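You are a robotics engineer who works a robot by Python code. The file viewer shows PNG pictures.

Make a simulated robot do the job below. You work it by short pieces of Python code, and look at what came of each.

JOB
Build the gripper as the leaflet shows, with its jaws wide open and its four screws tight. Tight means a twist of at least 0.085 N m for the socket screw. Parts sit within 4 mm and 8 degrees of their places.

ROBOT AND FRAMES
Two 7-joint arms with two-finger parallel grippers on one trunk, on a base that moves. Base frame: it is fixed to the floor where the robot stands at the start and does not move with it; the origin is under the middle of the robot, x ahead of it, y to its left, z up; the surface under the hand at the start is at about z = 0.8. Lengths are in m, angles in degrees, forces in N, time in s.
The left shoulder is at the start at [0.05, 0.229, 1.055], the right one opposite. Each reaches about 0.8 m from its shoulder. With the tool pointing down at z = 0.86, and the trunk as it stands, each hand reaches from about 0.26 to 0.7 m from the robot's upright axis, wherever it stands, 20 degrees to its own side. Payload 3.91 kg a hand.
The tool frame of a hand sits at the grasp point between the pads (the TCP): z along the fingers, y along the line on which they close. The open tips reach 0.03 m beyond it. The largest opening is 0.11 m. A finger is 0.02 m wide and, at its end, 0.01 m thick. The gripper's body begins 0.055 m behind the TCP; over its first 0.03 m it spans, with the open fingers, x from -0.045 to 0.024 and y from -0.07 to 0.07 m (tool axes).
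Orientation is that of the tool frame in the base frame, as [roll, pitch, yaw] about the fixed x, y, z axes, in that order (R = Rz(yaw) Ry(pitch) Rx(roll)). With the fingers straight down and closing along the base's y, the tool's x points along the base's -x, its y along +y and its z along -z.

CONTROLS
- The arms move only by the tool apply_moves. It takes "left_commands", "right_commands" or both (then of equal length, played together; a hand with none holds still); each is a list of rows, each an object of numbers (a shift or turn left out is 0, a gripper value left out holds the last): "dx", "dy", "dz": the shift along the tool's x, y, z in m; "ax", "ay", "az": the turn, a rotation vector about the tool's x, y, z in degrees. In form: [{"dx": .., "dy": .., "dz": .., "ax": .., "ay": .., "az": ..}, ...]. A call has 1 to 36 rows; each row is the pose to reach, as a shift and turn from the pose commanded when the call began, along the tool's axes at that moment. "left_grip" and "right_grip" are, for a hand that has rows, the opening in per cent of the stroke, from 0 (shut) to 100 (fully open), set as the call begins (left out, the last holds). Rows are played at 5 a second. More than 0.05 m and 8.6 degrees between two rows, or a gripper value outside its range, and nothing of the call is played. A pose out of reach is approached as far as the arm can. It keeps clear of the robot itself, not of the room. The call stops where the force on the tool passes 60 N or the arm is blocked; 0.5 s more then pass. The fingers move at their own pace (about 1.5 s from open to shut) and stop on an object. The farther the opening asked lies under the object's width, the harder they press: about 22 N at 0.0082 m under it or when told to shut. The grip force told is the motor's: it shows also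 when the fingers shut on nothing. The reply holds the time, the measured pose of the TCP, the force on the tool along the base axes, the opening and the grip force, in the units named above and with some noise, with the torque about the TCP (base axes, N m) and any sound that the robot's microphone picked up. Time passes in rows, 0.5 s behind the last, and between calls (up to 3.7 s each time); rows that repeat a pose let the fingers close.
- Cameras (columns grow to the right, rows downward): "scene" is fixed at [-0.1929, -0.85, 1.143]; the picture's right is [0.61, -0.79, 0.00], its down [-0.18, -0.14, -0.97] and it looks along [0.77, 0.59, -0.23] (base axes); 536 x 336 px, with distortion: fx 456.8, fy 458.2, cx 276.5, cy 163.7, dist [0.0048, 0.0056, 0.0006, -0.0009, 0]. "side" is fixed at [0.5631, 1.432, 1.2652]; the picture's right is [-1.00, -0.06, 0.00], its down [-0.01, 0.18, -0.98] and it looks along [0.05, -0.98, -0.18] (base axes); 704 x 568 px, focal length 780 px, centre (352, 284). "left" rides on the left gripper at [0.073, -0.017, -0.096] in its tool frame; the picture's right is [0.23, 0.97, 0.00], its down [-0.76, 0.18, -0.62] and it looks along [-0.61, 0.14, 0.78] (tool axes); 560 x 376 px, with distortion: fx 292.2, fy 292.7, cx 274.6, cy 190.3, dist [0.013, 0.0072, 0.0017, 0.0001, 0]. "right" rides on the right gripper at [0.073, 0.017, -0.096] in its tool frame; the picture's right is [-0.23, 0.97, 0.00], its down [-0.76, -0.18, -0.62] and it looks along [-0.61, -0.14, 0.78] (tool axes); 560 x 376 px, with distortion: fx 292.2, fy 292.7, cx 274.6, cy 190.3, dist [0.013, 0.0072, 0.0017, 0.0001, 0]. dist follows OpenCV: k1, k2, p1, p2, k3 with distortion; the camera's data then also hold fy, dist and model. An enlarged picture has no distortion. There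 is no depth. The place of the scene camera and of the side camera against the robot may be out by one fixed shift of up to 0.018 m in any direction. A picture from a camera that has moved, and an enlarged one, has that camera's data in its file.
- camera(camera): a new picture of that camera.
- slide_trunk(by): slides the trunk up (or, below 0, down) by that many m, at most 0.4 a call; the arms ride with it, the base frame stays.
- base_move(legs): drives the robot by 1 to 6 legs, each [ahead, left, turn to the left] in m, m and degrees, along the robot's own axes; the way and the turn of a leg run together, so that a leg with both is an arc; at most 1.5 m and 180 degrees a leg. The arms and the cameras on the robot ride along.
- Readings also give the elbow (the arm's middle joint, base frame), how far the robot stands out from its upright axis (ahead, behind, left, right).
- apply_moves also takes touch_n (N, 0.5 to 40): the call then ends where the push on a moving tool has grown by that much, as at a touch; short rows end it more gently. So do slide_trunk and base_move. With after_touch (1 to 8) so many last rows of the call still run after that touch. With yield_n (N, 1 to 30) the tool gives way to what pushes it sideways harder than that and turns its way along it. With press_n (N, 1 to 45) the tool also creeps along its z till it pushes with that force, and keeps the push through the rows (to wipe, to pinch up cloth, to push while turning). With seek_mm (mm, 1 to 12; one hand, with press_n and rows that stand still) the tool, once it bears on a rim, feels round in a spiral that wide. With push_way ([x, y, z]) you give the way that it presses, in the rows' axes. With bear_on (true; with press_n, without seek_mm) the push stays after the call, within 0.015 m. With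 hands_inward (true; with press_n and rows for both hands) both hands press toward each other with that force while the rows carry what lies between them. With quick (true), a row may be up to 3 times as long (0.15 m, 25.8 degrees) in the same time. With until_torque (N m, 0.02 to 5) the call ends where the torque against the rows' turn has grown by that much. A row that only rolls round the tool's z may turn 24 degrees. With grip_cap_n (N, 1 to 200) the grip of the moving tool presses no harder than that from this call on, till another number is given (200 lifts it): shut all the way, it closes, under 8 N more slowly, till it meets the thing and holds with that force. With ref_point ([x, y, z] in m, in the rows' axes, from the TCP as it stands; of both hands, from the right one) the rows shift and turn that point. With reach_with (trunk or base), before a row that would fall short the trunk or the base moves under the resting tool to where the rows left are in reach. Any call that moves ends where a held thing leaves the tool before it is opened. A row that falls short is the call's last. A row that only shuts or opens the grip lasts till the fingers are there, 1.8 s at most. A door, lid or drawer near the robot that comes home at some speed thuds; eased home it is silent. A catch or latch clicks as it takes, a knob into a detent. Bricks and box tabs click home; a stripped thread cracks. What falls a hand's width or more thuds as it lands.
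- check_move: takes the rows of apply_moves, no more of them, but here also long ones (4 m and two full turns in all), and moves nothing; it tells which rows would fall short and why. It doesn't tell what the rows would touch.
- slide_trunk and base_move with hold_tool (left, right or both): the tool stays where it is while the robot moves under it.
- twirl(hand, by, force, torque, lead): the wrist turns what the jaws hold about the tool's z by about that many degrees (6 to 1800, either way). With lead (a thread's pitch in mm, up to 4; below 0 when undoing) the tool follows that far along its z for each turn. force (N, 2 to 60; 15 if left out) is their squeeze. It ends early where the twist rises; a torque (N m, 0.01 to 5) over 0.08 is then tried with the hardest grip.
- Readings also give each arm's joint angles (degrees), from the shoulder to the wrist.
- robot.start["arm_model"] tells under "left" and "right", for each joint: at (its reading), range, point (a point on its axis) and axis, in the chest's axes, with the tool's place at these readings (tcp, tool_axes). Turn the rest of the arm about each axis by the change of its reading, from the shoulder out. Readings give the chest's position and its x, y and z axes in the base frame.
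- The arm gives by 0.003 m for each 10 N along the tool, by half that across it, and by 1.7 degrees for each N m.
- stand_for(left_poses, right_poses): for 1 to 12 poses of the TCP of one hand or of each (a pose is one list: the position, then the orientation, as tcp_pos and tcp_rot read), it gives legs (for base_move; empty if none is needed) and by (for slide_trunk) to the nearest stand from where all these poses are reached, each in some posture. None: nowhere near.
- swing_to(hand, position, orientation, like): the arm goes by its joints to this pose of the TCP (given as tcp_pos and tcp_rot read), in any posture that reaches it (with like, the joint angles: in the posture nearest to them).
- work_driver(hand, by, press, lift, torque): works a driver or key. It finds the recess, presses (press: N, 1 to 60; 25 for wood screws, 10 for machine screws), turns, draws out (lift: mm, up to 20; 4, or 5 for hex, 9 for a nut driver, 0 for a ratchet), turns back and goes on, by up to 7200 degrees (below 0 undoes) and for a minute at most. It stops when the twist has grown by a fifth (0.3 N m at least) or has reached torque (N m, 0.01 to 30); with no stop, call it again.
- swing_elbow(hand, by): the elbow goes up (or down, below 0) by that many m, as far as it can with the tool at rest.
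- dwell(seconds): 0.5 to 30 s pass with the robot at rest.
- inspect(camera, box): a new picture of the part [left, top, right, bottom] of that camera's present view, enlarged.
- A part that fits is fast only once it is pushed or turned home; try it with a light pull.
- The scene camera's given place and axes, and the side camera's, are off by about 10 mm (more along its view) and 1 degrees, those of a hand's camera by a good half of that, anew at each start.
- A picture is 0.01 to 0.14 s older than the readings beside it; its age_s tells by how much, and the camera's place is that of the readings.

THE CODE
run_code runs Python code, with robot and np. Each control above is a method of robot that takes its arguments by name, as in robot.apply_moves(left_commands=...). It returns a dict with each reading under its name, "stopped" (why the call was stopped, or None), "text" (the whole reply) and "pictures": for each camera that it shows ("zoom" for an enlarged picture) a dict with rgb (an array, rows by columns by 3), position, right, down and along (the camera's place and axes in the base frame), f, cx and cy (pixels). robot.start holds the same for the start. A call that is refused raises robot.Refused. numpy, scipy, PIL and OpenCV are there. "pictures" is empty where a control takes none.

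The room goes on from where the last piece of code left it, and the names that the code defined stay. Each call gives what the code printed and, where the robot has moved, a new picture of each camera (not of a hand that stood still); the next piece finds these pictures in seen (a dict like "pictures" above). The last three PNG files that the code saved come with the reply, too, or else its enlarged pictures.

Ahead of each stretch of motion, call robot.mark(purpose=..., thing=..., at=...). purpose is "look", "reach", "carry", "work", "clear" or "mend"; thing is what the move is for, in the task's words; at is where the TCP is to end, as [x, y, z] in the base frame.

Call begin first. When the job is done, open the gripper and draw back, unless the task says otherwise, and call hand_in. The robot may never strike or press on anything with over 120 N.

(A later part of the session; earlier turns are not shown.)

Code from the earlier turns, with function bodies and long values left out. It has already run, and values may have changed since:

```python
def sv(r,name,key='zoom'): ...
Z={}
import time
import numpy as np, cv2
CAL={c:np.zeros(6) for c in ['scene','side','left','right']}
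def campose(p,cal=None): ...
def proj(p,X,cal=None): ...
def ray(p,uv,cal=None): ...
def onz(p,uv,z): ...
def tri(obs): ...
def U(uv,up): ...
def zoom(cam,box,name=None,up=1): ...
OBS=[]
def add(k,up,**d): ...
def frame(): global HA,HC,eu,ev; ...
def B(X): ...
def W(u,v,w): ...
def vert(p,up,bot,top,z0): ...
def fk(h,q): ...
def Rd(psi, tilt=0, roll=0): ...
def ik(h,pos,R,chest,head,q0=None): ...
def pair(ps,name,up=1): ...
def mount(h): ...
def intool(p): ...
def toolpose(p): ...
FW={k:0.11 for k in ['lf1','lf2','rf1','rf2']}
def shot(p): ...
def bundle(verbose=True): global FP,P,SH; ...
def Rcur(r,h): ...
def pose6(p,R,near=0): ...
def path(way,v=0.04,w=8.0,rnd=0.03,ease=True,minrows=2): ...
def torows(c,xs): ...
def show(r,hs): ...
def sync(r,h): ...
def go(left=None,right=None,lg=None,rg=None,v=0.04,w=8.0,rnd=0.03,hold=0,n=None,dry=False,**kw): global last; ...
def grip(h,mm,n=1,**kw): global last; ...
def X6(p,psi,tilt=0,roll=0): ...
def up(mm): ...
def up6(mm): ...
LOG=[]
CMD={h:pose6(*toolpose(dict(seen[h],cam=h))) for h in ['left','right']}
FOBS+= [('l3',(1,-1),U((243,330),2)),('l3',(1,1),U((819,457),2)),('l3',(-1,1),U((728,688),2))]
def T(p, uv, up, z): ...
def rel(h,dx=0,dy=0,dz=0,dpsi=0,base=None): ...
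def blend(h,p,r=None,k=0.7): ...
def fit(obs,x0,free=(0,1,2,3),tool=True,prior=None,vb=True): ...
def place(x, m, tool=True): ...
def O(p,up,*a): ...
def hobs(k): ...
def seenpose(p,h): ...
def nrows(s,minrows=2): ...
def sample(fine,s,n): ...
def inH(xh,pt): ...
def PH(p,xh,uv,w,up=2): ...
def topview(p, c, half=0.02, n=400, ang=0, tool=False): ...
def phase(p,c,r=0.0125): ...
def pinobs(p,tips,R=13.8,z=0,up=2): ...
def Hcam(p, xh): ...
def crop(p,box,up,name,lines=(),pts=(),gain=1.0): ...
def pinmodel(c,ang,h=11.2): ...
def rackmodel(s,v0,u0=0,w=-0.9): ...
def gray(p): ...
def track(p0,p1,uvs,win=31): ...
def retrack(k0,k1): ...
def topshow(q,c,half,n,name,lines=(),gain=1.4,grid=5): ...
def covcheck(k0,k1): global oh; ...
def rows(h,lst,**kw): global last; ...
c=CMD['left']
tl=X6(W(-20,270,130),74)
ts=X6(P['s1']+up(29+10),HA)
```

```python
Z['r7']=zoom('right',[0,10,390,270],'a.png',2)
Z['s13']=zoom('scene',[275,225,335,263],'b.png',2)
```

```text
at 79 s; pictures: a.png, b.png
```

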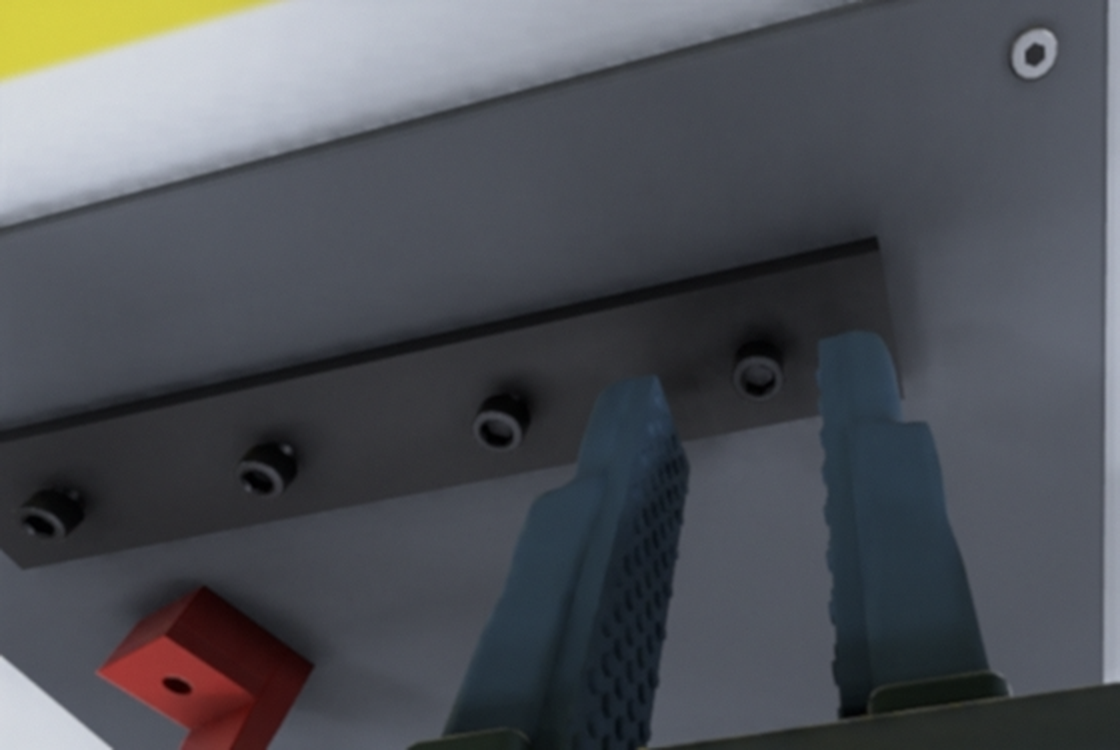

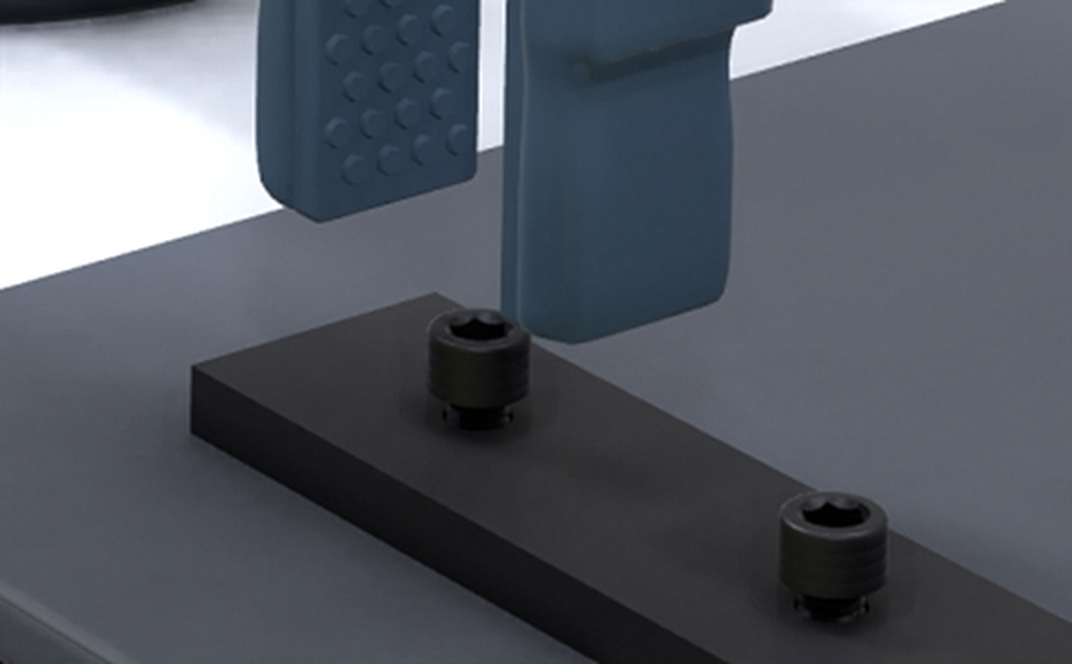

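```python
add('r7',2,Rmp=(1034,54),s1=(758,376),s2=(498,429),s3=(261,478),s4=(43,522),j2=(177,686))
add('r6',2,s1=(377,441)); add('s13',2,s1=(479,326),s2=(833,513))
FW['r6']=0.026
FOBS+=[('r6',(1,1),U((569,312),2)),('r6',(1,-1),U((50,423),2)),('r6',(-1,-1),U((160,724),2))]
t0=time.time(); bundle(False); print(time.time()-t0,CAL['right'][3:]*1000,np.degrees(CAL['right'][:3]),CAL['left'][3:]*1000,FP*1000,HC*1000)
print([(proj(intool(Z[k]),np.array([sx*(0.01+FP[0]),sy*(FW[k]/2+FP[1]),0.03+FP[2]]))-uv).round(1).tolist() for k,(sx,sy),uv in FOBS if k[0]=='r'])
def wobs(k,org): return [(Z[kk],B(P[n])-org,uv) for kk,n,uv in OBS if kk==k]
xs=fit(wobs('r7',B(P['s1']))+wobs('r6',B(P['s1'])),(0,0,39,0))
# the fingertip pad in the scene picture gives the tool's place on its own
def tipcheck(ps,obs):
    a=[]
    for tp_,uv in obs: a.append(uv)
qq=dict(Z['s13'])
for n in ['s1','s2','s3','s4','j1','j2']: print(n,B(P[n]),end=' ')
ot=[(Z['s13'],(-9.8,14,-29.5),U((320,223),2)),(Z['s13'],(9.8,14,-29.5),U((476,179),2))]
xt=fit(ot,np.r_[P['s1']*1000+[0,0,39],HA],free=(0,1,2),tool=False,prior={0:1e3}); print(B(xt[:3]/1000)-B(P['s1']))
xt=fit(ot,np.r_[P['s1']*1000+[0,0,xs[2]],HA],free=(0,1),tool=False); print(B(xt[:3]/1000)-B(P['s1']))
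```

```text
19.95838689804077 [ 6.20219117 -1.47924359  0.49906005] [-0.57600671 -0.16205434 -0.17129651] [-0.30369308 -3.91601562  8.56550756] [-0.20921916  0.8905941  -0.52946669] [ 516.1838511  -293.08675909  862.22755223]
[[1.2, -0.9], [3.2, -2.0], [-0.0, 0.8], [-1.4, -4.3], [3.0, 0.1], [-2.8, -0.0], [-1.4, 0.9]]
fit [ 0.41  1.08 37.92 -0.18  0.    0.  ] res [0.3 2.1 0.8 0.4 0.4 0.4 0.8]
s1 [ -70.  -184.7  -38.3] s2 [ -70.4 -234.3  -38.3] s3 [ -70.3 -283.9  -38.3] s4 [ -70.4 -333.8  -38.3] j1 [ 104.4 -154.9  -36.5] j2 [ -22.  -338.3  -36.5] fit [ 420.1  -437.    850.65  -16.02    0.      0.  ] res [0.3 0.3]
[17.4 19.9 26.7]
fit [ 398.1  -452.44  861.88  -16.02    0.      0.  ] res [1.5 1.6]
[ 0.5 -1.1 38. ]
at 79 s; pictures: none, as the robot has not moved
```

```python
t=rel('right',0.4,0.7,14.0)
robot.mark(purpose='reach',thing='first screw',at=list(t[:3]))
go(right=[t],v=0.007)
Z['r8']=zoom('right',[0,10,390,270]); Z['r9']=zoom('right',[225,105,321,169],'a.png',2)
Z['s14']=zoom('scene',[275,225,335,263],'b.png',2)
o=[(n,uv) for k,n,uv in OBS if k=='r7' and n in('Rmp','s1','s2','s3')]
b=track(Z['r7'],Z['r8'],[uv for n,uv in o],15)
xs=fit([(Z['r8'],B(P[n])-B(P['s1']),uv) for (n,_),uv in zip(o,b)],(0,0,24,0))
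```

```text
t 80.8 stopped: None
  right B [ -71.6 -185.1  -12.7] ang [-15.9  -0.1  -0. ] meas-cmd [-1.2 -0.6  0.4] F [-0.2, -0.6, -0.3] T [-0.03, -0.02, 0.01] w 0.0259 g 0.1 q [90.7, 49.2, -93.6, 116.7, -91.0, 87.0, -112.1]
  | right joints allow a turn about the tool's z of: [280.0, -60.0]
fit [-0.57  0.33 25.93 -0.24  0.    0.  ] res [0.4 1.9 0.1 0.7]
at 81 s; pictures: scene, right, side, a.png, b.png
```

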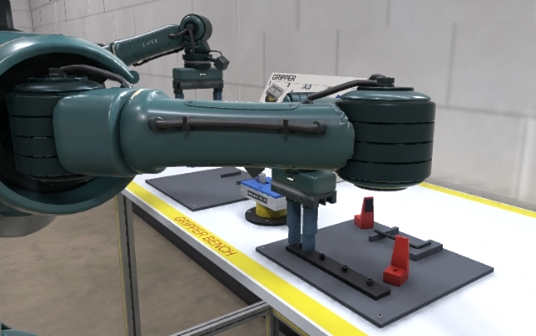

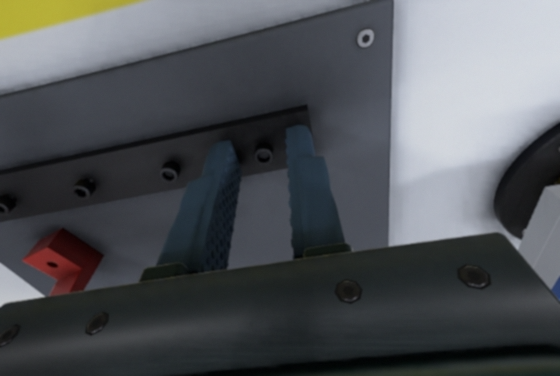

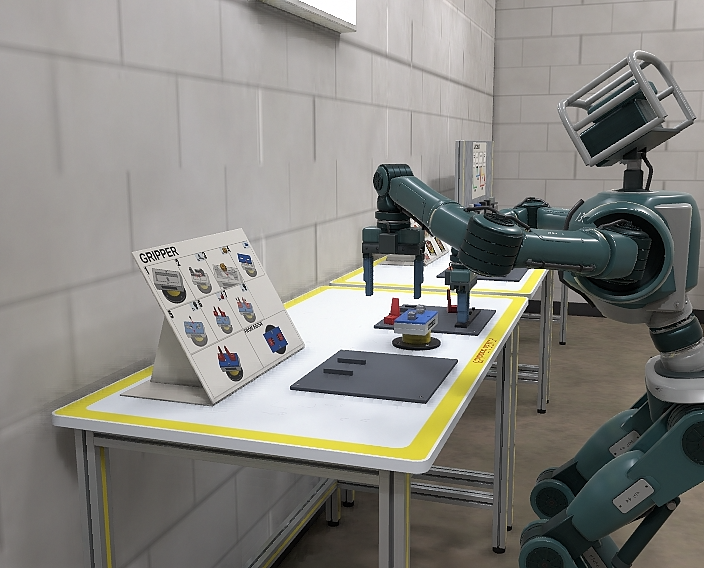

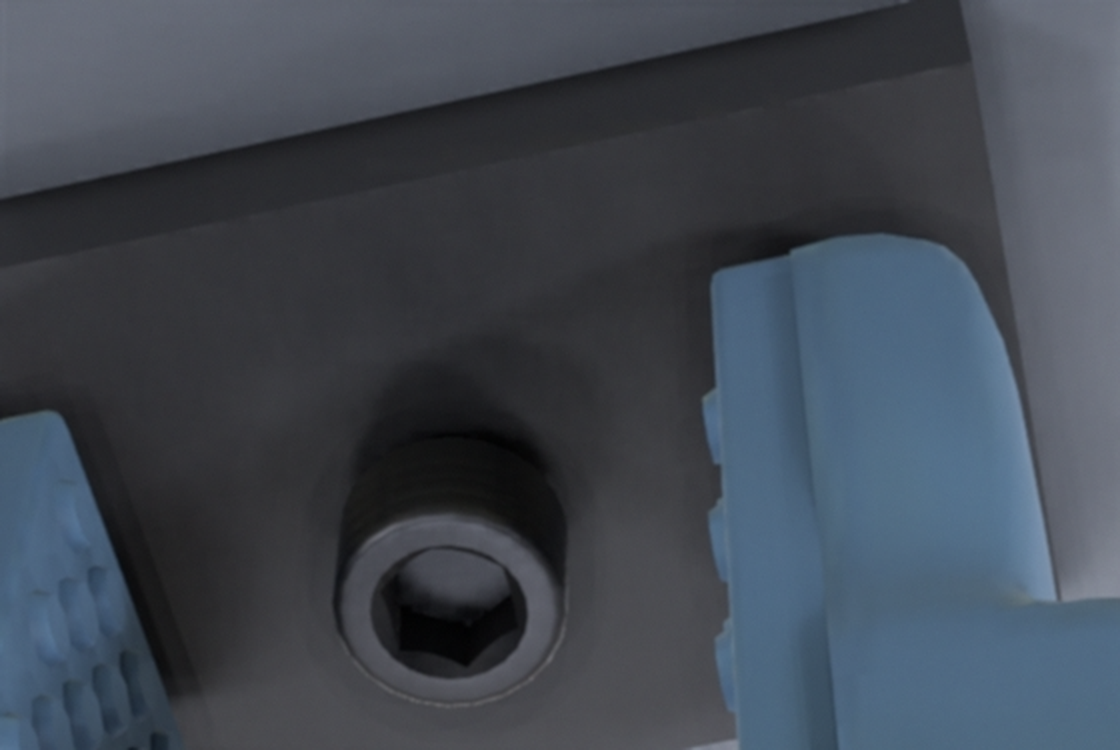

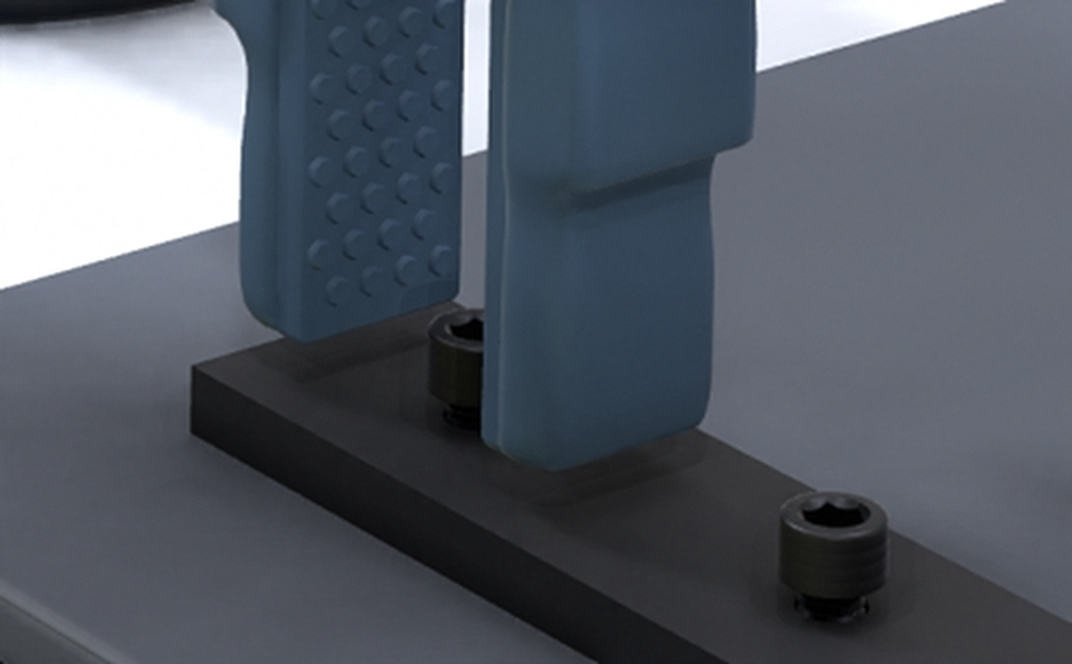

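```python
go(right=[rel('right',-0.3,0.2,1.6)],n=2)
grip('right',0)
Z['r10']=zoom('right',[225,105,321,169])
robot.mark(purpose='carry',thing='first screw',at=list(W(-27.4,0,40)))
rows('right',[(0,0,-z) for z in (1,3,6,10,15)])
Z['r11']=zoom('right',[225,105,321,169],'a.png',2)
Z['s15']=zoom('scene',[275,220,335,258],'b.png',2)
```

```text
t 81.5 stopped: None
  right B [ -70.9 -185.7  -14.4] ang [-15.9  -0.   -0. ] meas-cmd [-1.  -1.5  0.3] F [-0.6, 0.1, -0.4] T [0.0, -0.01, 0.03] w 0.0259 g 0.0 q [90.4, 49.2, -93.8, 116.5, -91.3, 86.8, -112.3]
  | right joints allow a turn about the tool's z of: [280.0, -60.0]
t 82.3 stopped: None
  right B [ -70.9 -185.7  -14.4] ang [-15.9  -0.   -0. ] meas-cmd [-1.  -1.5  0.3] F [-0.2, -0.6, -0.2] T [0.01, -0.01, 0.0] w 0.0083 g 21.9 q [90.4, 49.2, -93.8, 116.5, -91.3, 86.8, -112.3]
  | right joints allow a turn about the tool's z of: [280.0, -60.0]
t 83.6 stopped: None
  right B [ -70.3 -185.9    0.2] ang [-15.9  -0.   -0. ] meas-cmd [-0.5 -1.9 -0.1] F [0.2, 0.2, 0.3] T [-0.02, 0.0, 0.0] w 0.0083 g 21.8 q [91.9, 49.5, -92.5, 116.8, -89.4, 88.5, -112.3]
  | right joints allow a turn about the tool's z of: [280.0, -60.0]
at 84 s; pictures: scene, right, side, a.png, b.png
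```

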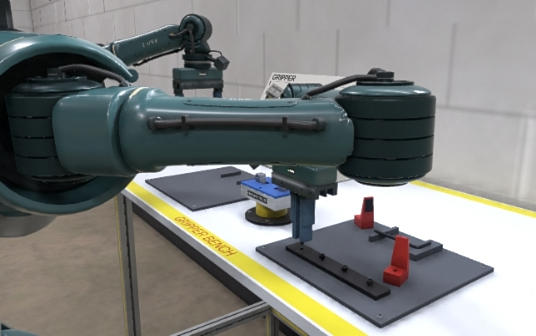

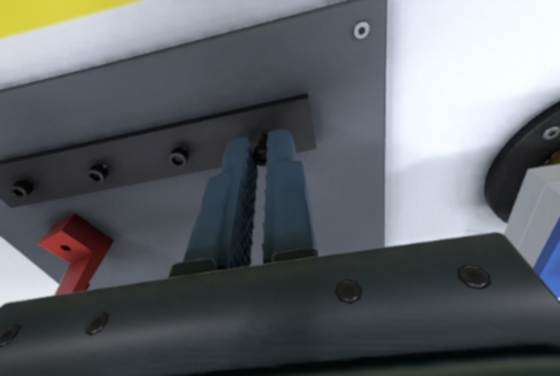

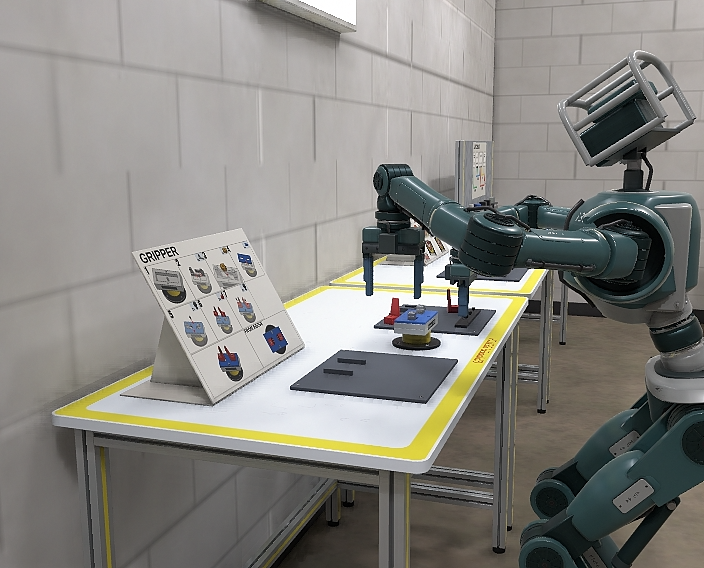

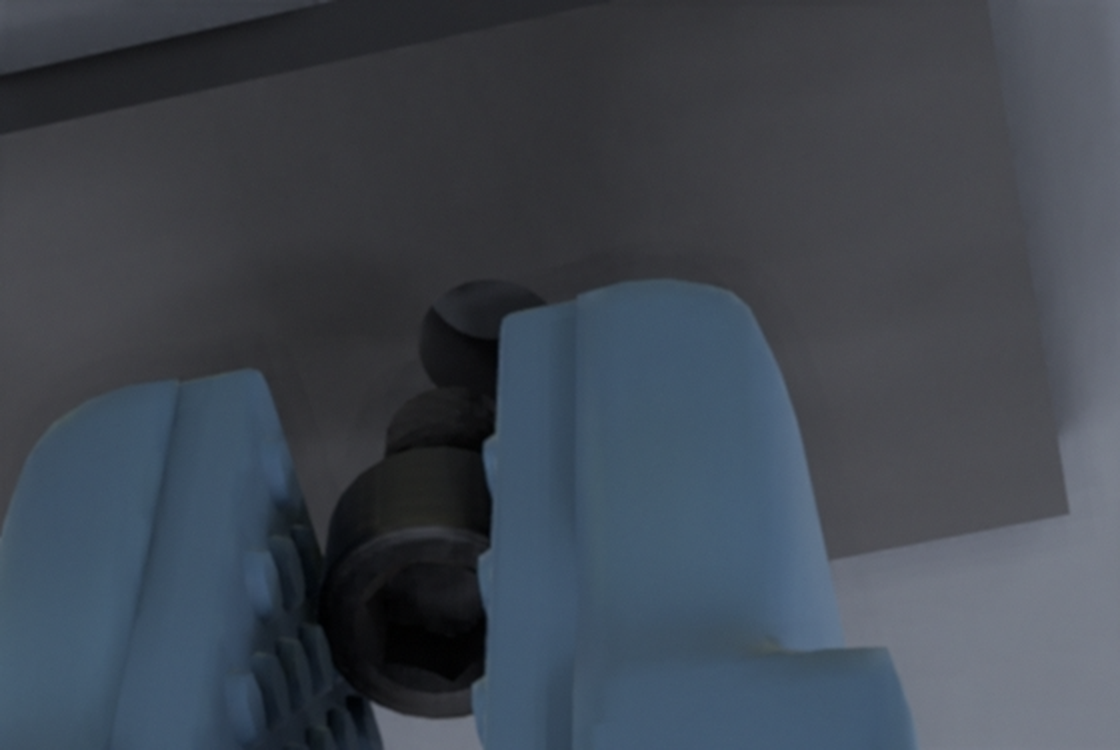

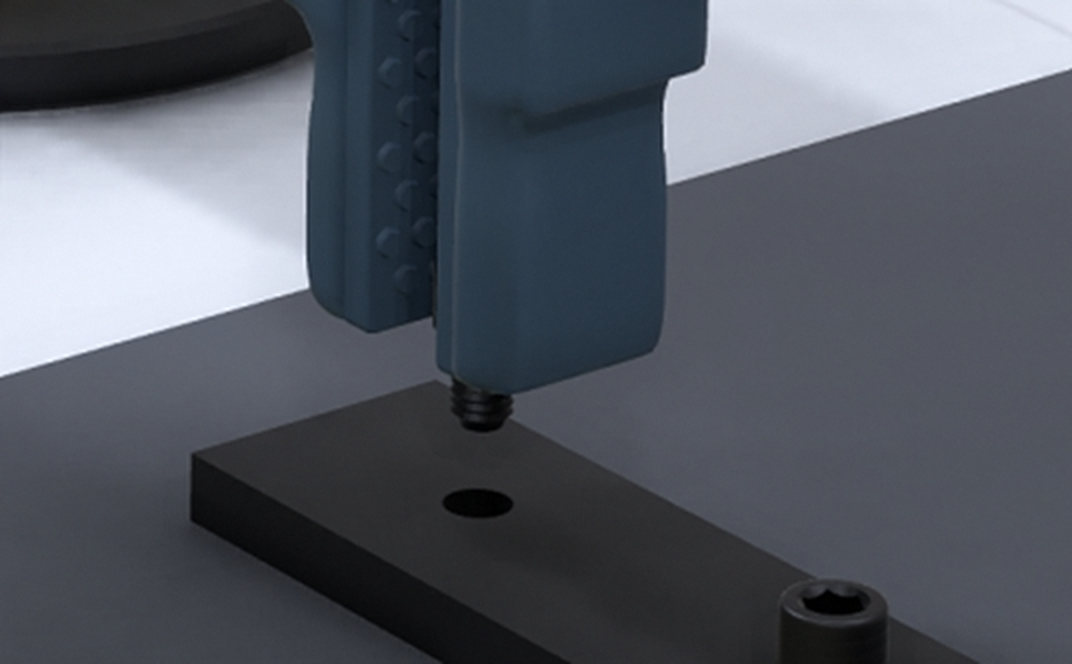

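```python
print(T(Z['r11'],(437,620),2,0.0242)*1000)
CMD['right'][:3]+=(-0.6*eu-1.0*ev)/1000
t=X6(W(-27.4,0,50),HA); c=CMD['right']
go(right=[X6(W(-66,-170,55),HA),X6(W(-30,-15,68),HA),t+up6(8),t],v=0.03,rnd=0.025)
Z['r12']=zoom('right',[110,0,470,240],'a.png',2)
Z['s16']=zoom('scene',[232,160,292,198],'b.png',2)
Z['d12']=zoom('side',[395,290,445,330],'c.png',1.4)
print('seen-cmd',((seenpose(Z['r12'],'right')-CMD['right'])[:3]*1000).round(1))
```

```text
[-0.29675929 -0.12453337 24.2       ]
t 86.5 stopped: None
  right B [-25.7  -0.4  48.5] ang [-15.9  -0.   -0. ] meas-cmd [ 1.6 -0.9 -1.5] F [-0.2, -1.1, 0.5] T [0.0, 0.01, 0.01] w 0.0083 g 22.0 q [95.8, 13.9, -89.4, 89.5, -84.4, 92.1, -103.8]
  | right joints allow a turn about the tool's z of: [280.0, -60.0]
seen-cmd [ 0.4 -1.  -2.9]
at 86 s; pictures: scene, right, side, a.png, b.png, c.png
```

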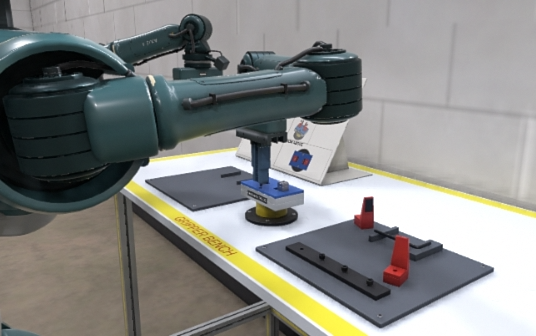

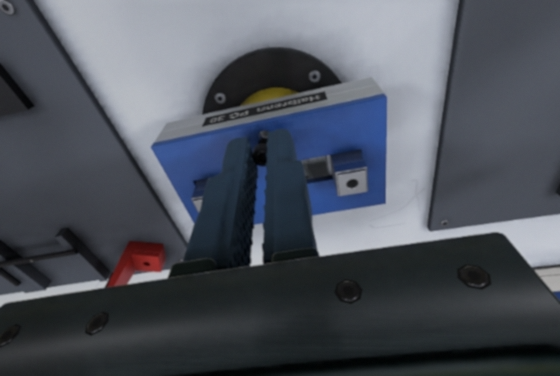

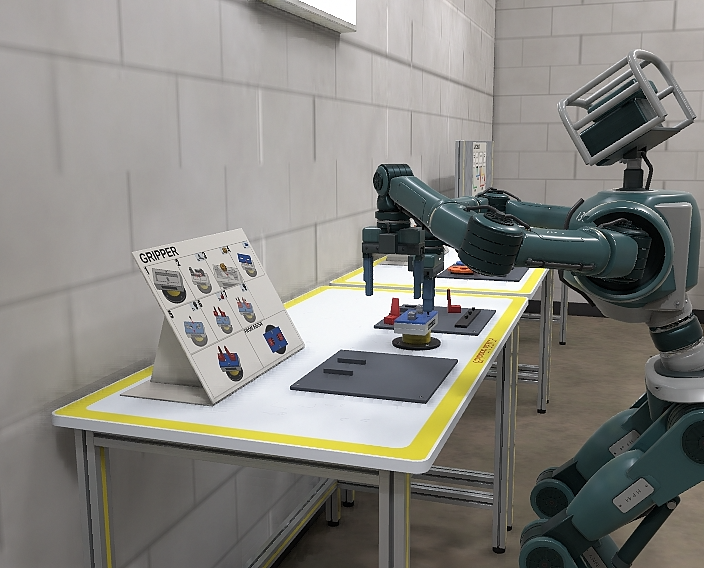

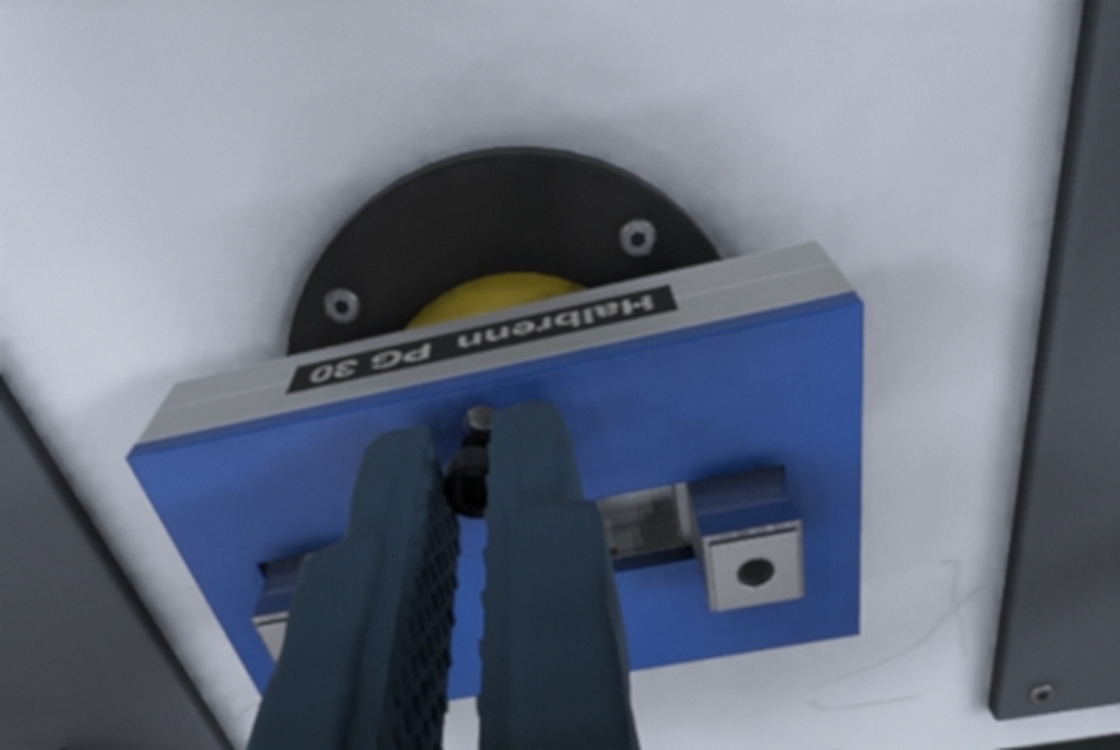

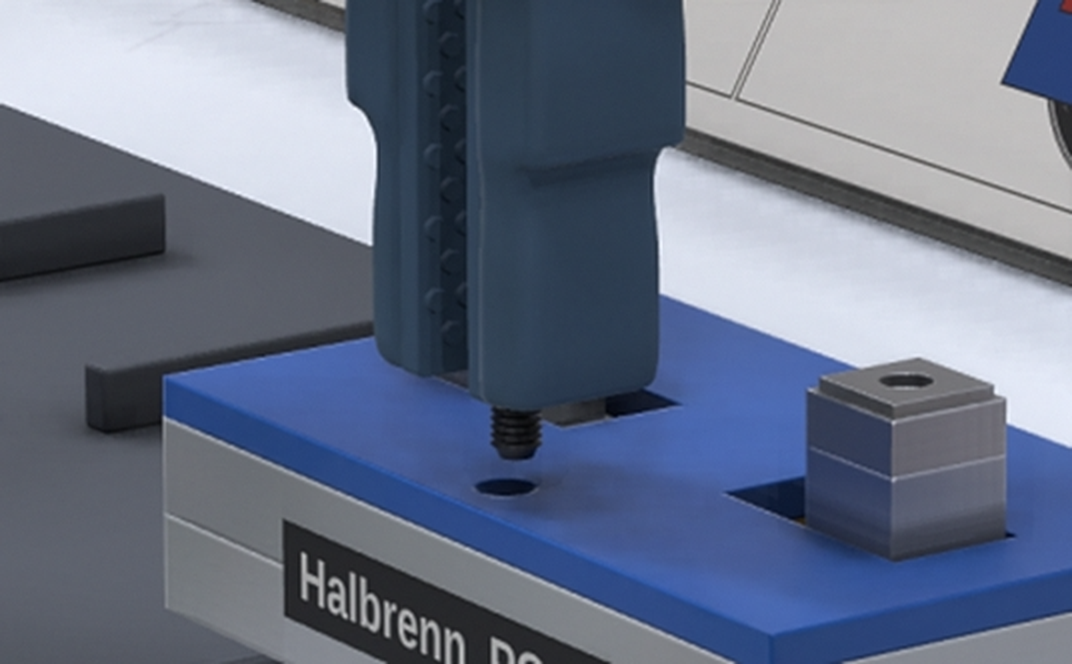

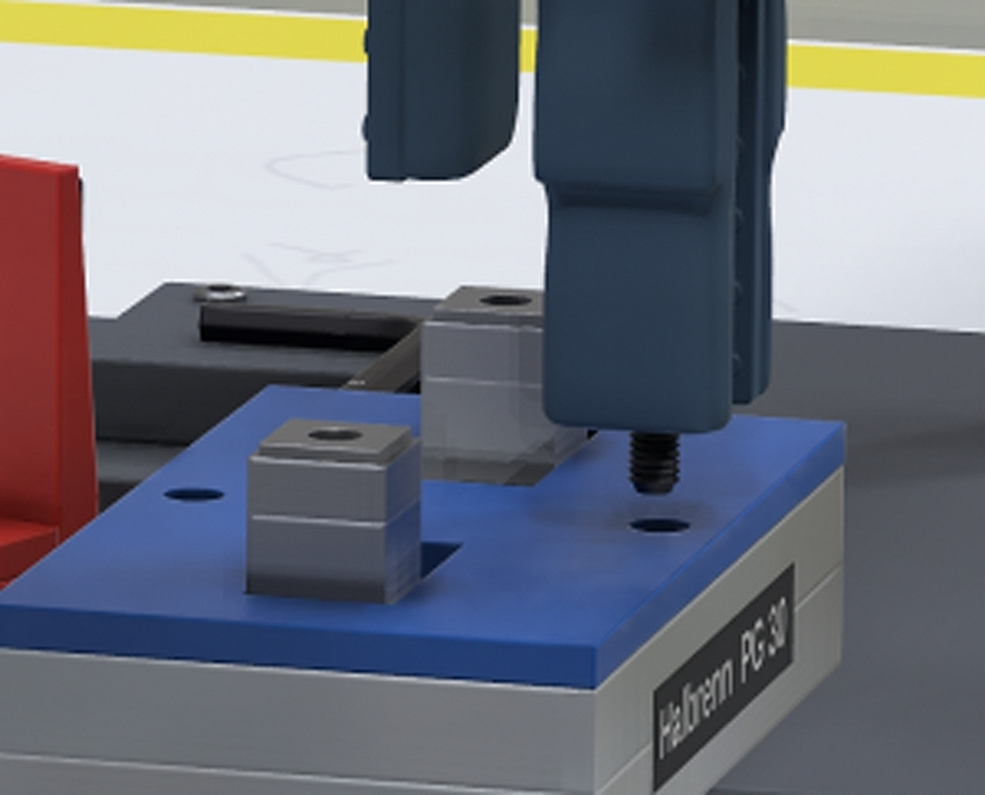

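```python
def tri2(ps,uvs,pd,uvd): return tri([(ps,U(uvs,2)),(pd,U(uvd,1.4))])
a=tri2(Z['s16'],(516,454),Z['d12'],(655,490)); b=tri2(Z['s16'],(506,487),Z['d12'],(660,526)); print(B(a),B(b),B(a)-B(b))
def covobs(p,up,**d):
    M=dict(mm=(-34.7,-61.8,5),mp=(-34.7,61.7,5),pp=(34.7,61.7,5),pm=(34.7,-61.8,5),hm=(-27.4,0,5),hp=(27.4,0,5))
    return [(p,M[k] if k in M else B(P[k]),U(uv,up)) for k,uv in d.items()]
oh=covobs(Z['r12'],2,mm=(127,459),mp=(863,303),pp=(859,634),Fmm=(341,305),Fmp=(638,237),Lpm=(1042,693))
xh=fit(oh,(-27,0,48,0)); print('tip by hand cam',inH(xh,(-0.3,-0.1,39.7)),'post2',PH(Z['r12'],xh,(756,572),21.8))
```

```text
[-26.7  -1.1   8.9] [-27.6  -0.3   4.9] [ 0.9 -0.8  4. ]
fit [-26.29   1.02  47.84  -0.09   0.     0.  ] res [0.1 0.1 0.4 0.2 0.3 0.3]
tip by hand cam [-25.99  -1.16   8.14] post2 [ 0.46 40.01 21.8 ]
at 86 s; pictures: none, as the robot has not moved
```

```python
r=rows('right',[(0.4,0.5,z) for z in (1,2.5,4.5,6.5,8.5,10,11.5,12.5,13.5)],touch_n=4)
Z['r13']=zoom('right',[110,0,470,240])
b=track(Z['r12'],Z['r13'],[uv for _,_,uv in oh],15); oh2=[(Z['r13'],m,uv) for (_,m,_),uv in zip(oh,b)]
xh=fit(oh2,(-27,0,40,0)); print('tip by hand cam',inH(xh,(-0.3,-0.1,39.7)))
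Z['s17']=zoom('scene',[232,160,292,198],'a.png',2)
Z['r14']=zoom('right',[225,105,321,169],'b.png',2)
```

```text
t 88.9 stopped: stopped in row 9 (right hand): the force on the tool changed by as much as was asked; the commanded pose now lies on the row's line, as far along as the tool got
  right B [-27.8   0.8  37.6] ang [-15.9  -0.   -0. ] meas-cmd [0.1 0.2 1.1] F [0.7, -0.4, 0.7] T [0.0, 0.06, -0.02] w 0.0082 g 21.8 q [94.9, 13.7, -90.0, 89.7, -85.2, 91.3, -103.5]
  | right joints allow a turn about the tool's z of: [280.0, -60.0] / stopped in row 9 (right hand): the force on the tool changed by as much as was asked; the commanded pose now lies on the row's line, as far along as the tool got
fit [-27.12  -0.22  38.02  -0.33   0.     0.  ] res [ 0.7  1.3  0.6  0.3  0.3 72.4]
tip by hand cam [-26.82  -0.03  -1.68]
at 89 s; pictures: scene, right, side, a.png, b.png
```

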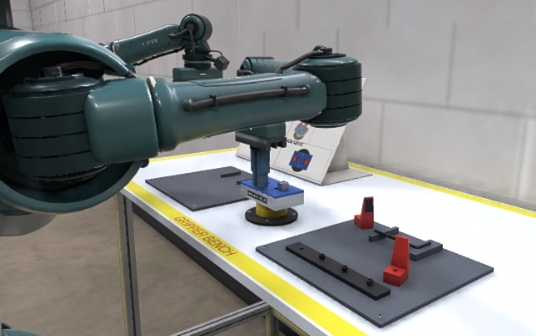

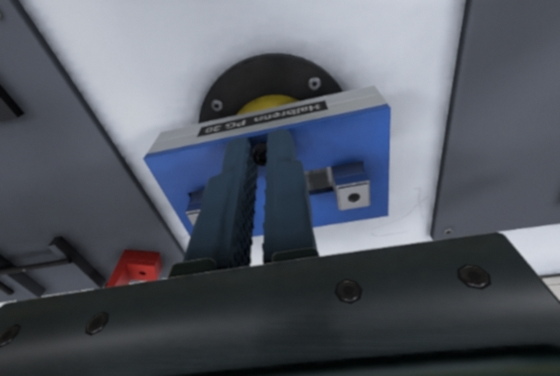

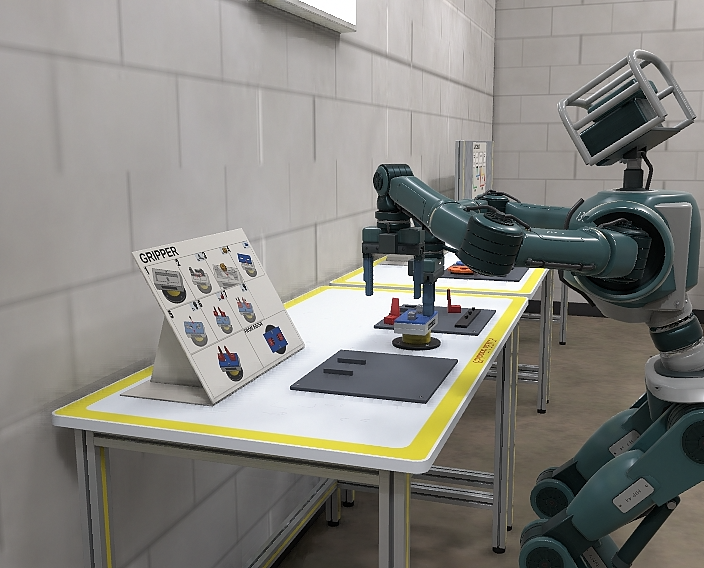

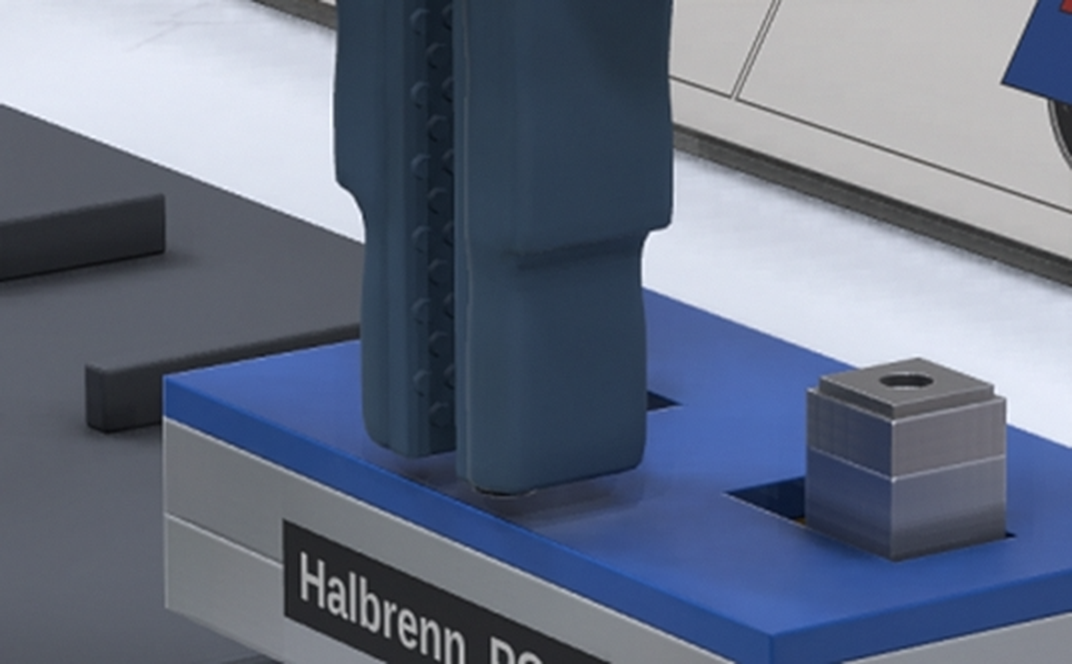

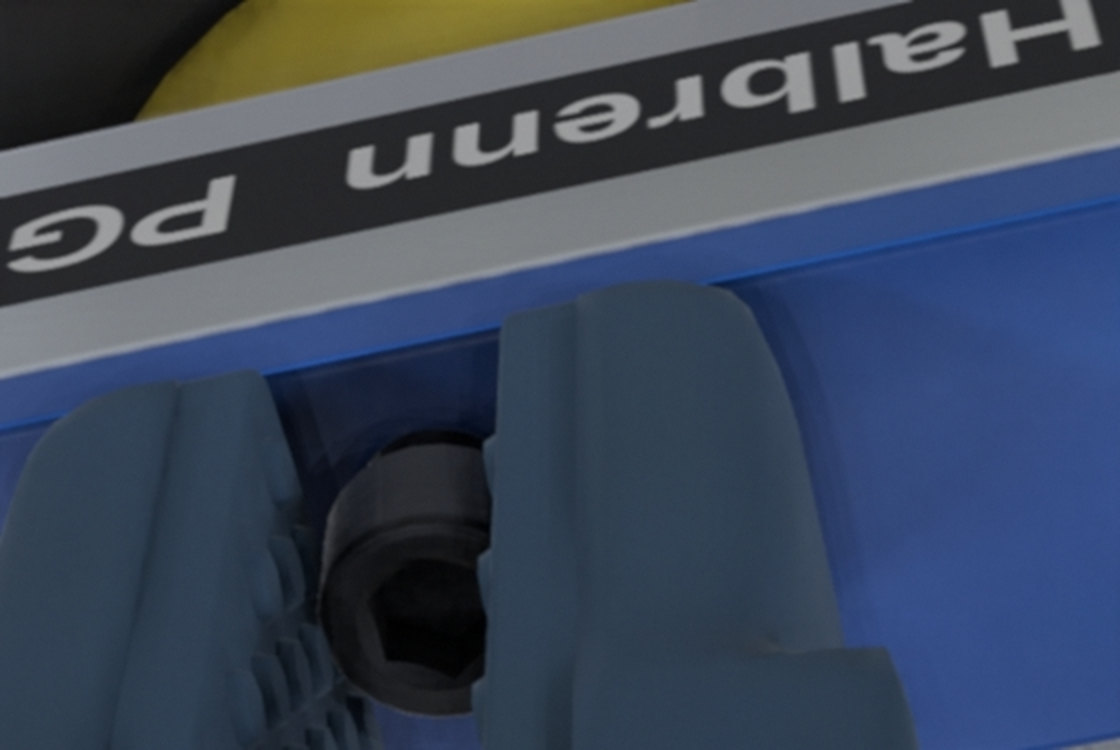

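```python
robot.mark(purpose='work',thing='first screw',at=list(W(-27.4,0,35)))
r=robot.twirl(hand='right',by=540,force=15,torque=0.15,lead=1.0); last=r; LOG.append(r['text']); show(r,['right']); 
Z['s18']=zoom('scene',[232,160,292,198],'a.png',2)
Z['r15']=zoom('right',[225,105,321,169],'b.png',2)
Z['d13']=zoom('side',[395,290,445,330],'c.png',1.4)
```

```text
t 114.0 stopped: None
  right B [-28.2   0.   37.4] ang [ 1.637e+02  1.000e-01 -2.000e-01] meas-cmd [-0.6 -0.6 -0.2] F [0.0, 0.1, 0.7] T [-0.02, 0.02, 0.02] w 0.0165 g 0.0 q [93.4, 13.9, -88.5, 89.9, -86.6, 92.1, 77.0]
  | fingers rolled: 540.0 / strokes: 4
at 114 s; pictures: scene, right, side, a.png, b.png, c.png
```

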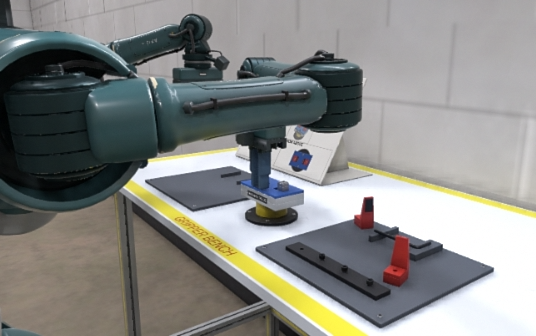

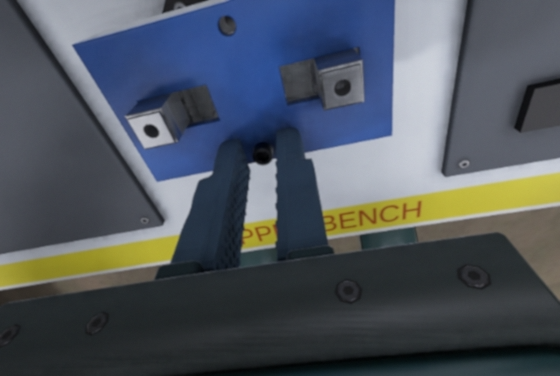

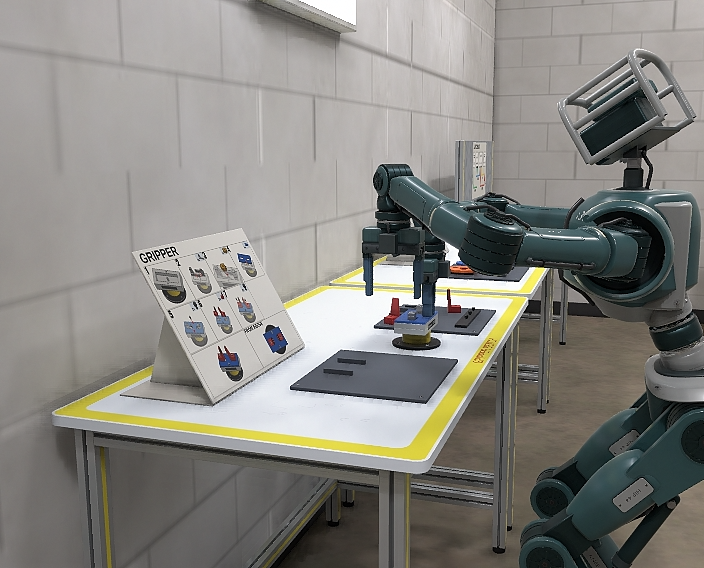

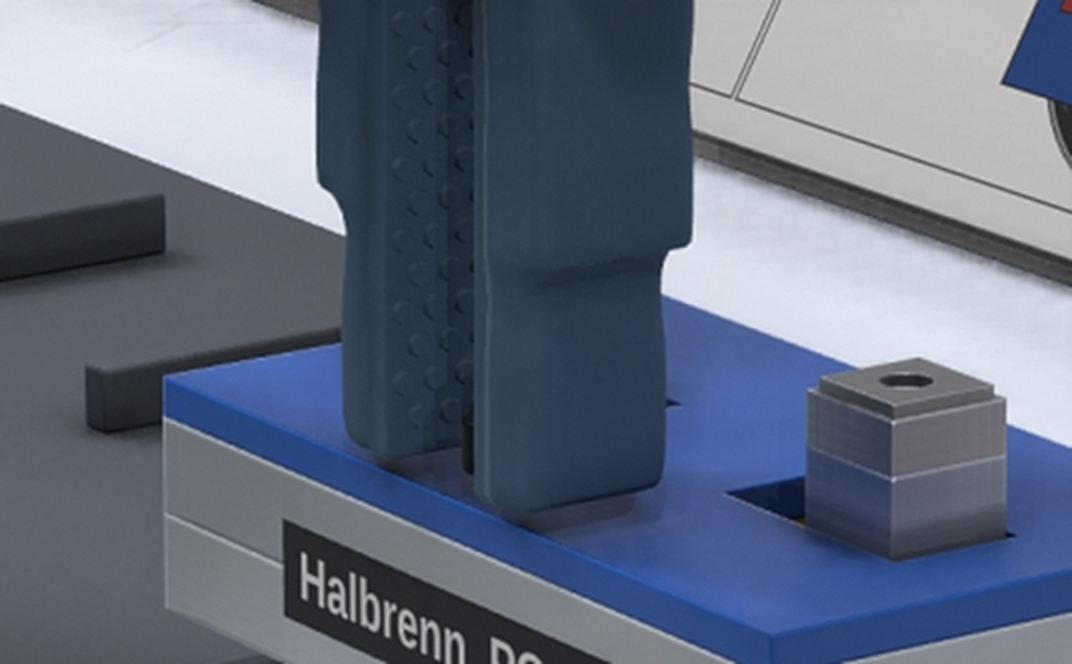

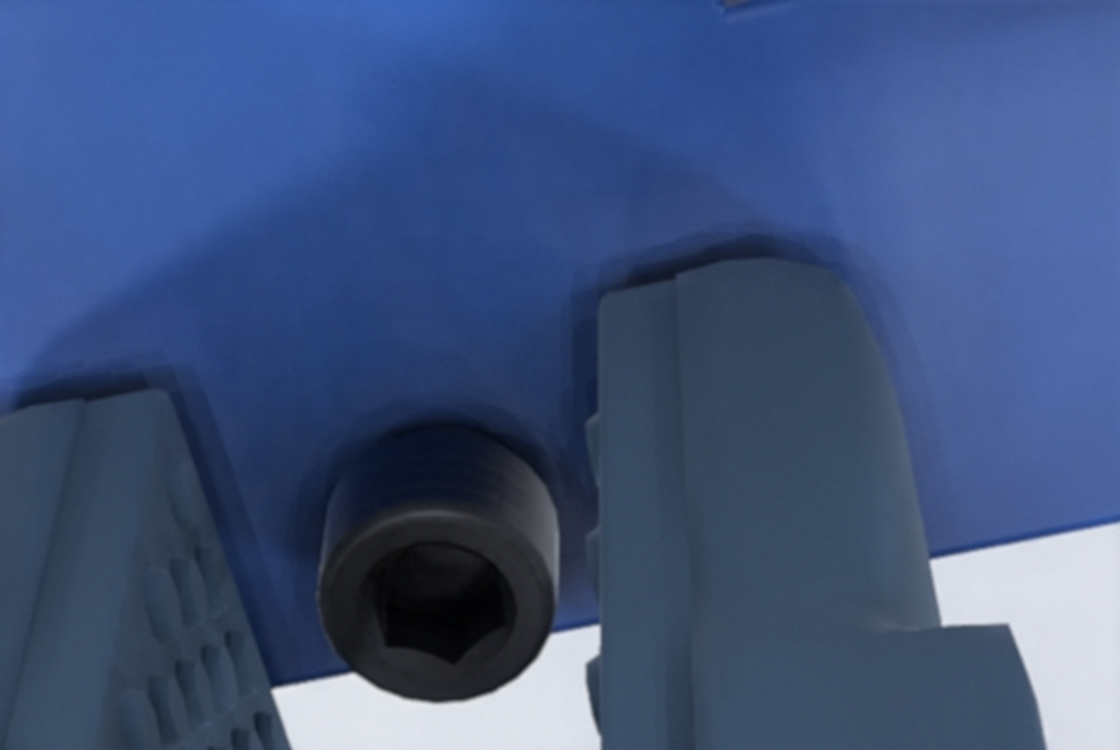

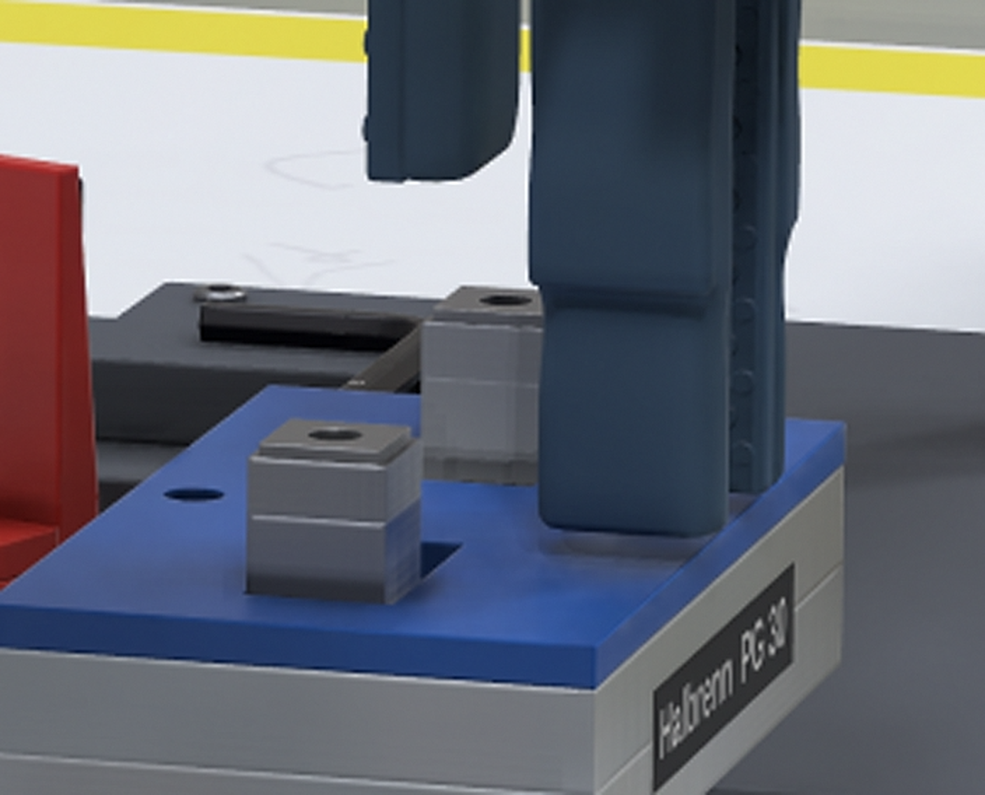

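```python
r=robot.twirl(hand='right',by=900,force=15,torque=0.15,lead=1.0); last=r; LOG.append(r['text']); show(r,['right']); print({k:v for k,v in r.items() if not k.startswith(('left','right','text','chest'))})
Z['s19']=zoom('scene',[232,160,292,198],'a.png',2)
Z['r16']=zoom('right',[225,105,321,169],'b.png',2)
```

```text
t 165.0 stopped: None
  right B [-28.3  -0.6  34.9] ang [162.8  -0.5  -0.4] meas-cmd [-0.9 -1.1 -2.7] F [-0.1, 0.5, -0.1] T [0.0, -0.02, -0.03] w 0.0158 g 0.1 q [89.8, 14.1, -84.4, 90.6, -90.5, 94.8, 78.3]
  | fingers rolled: 900.0 / strokes: 6
{'stopped': None, 'clock': 165.0, 'trunk travel left (down, up)': [-0.278, 0.225], 'robot x, y, heading': [0.0611, -0.1681, -15.3], 'stands out': [0.546, 0.295, 0.534, 0.342], 'fingers rolled': 900.0, 'strokes': 6, 'pictures': {}}
at 165 s; pictures: scene, side, a.png, b.png
```

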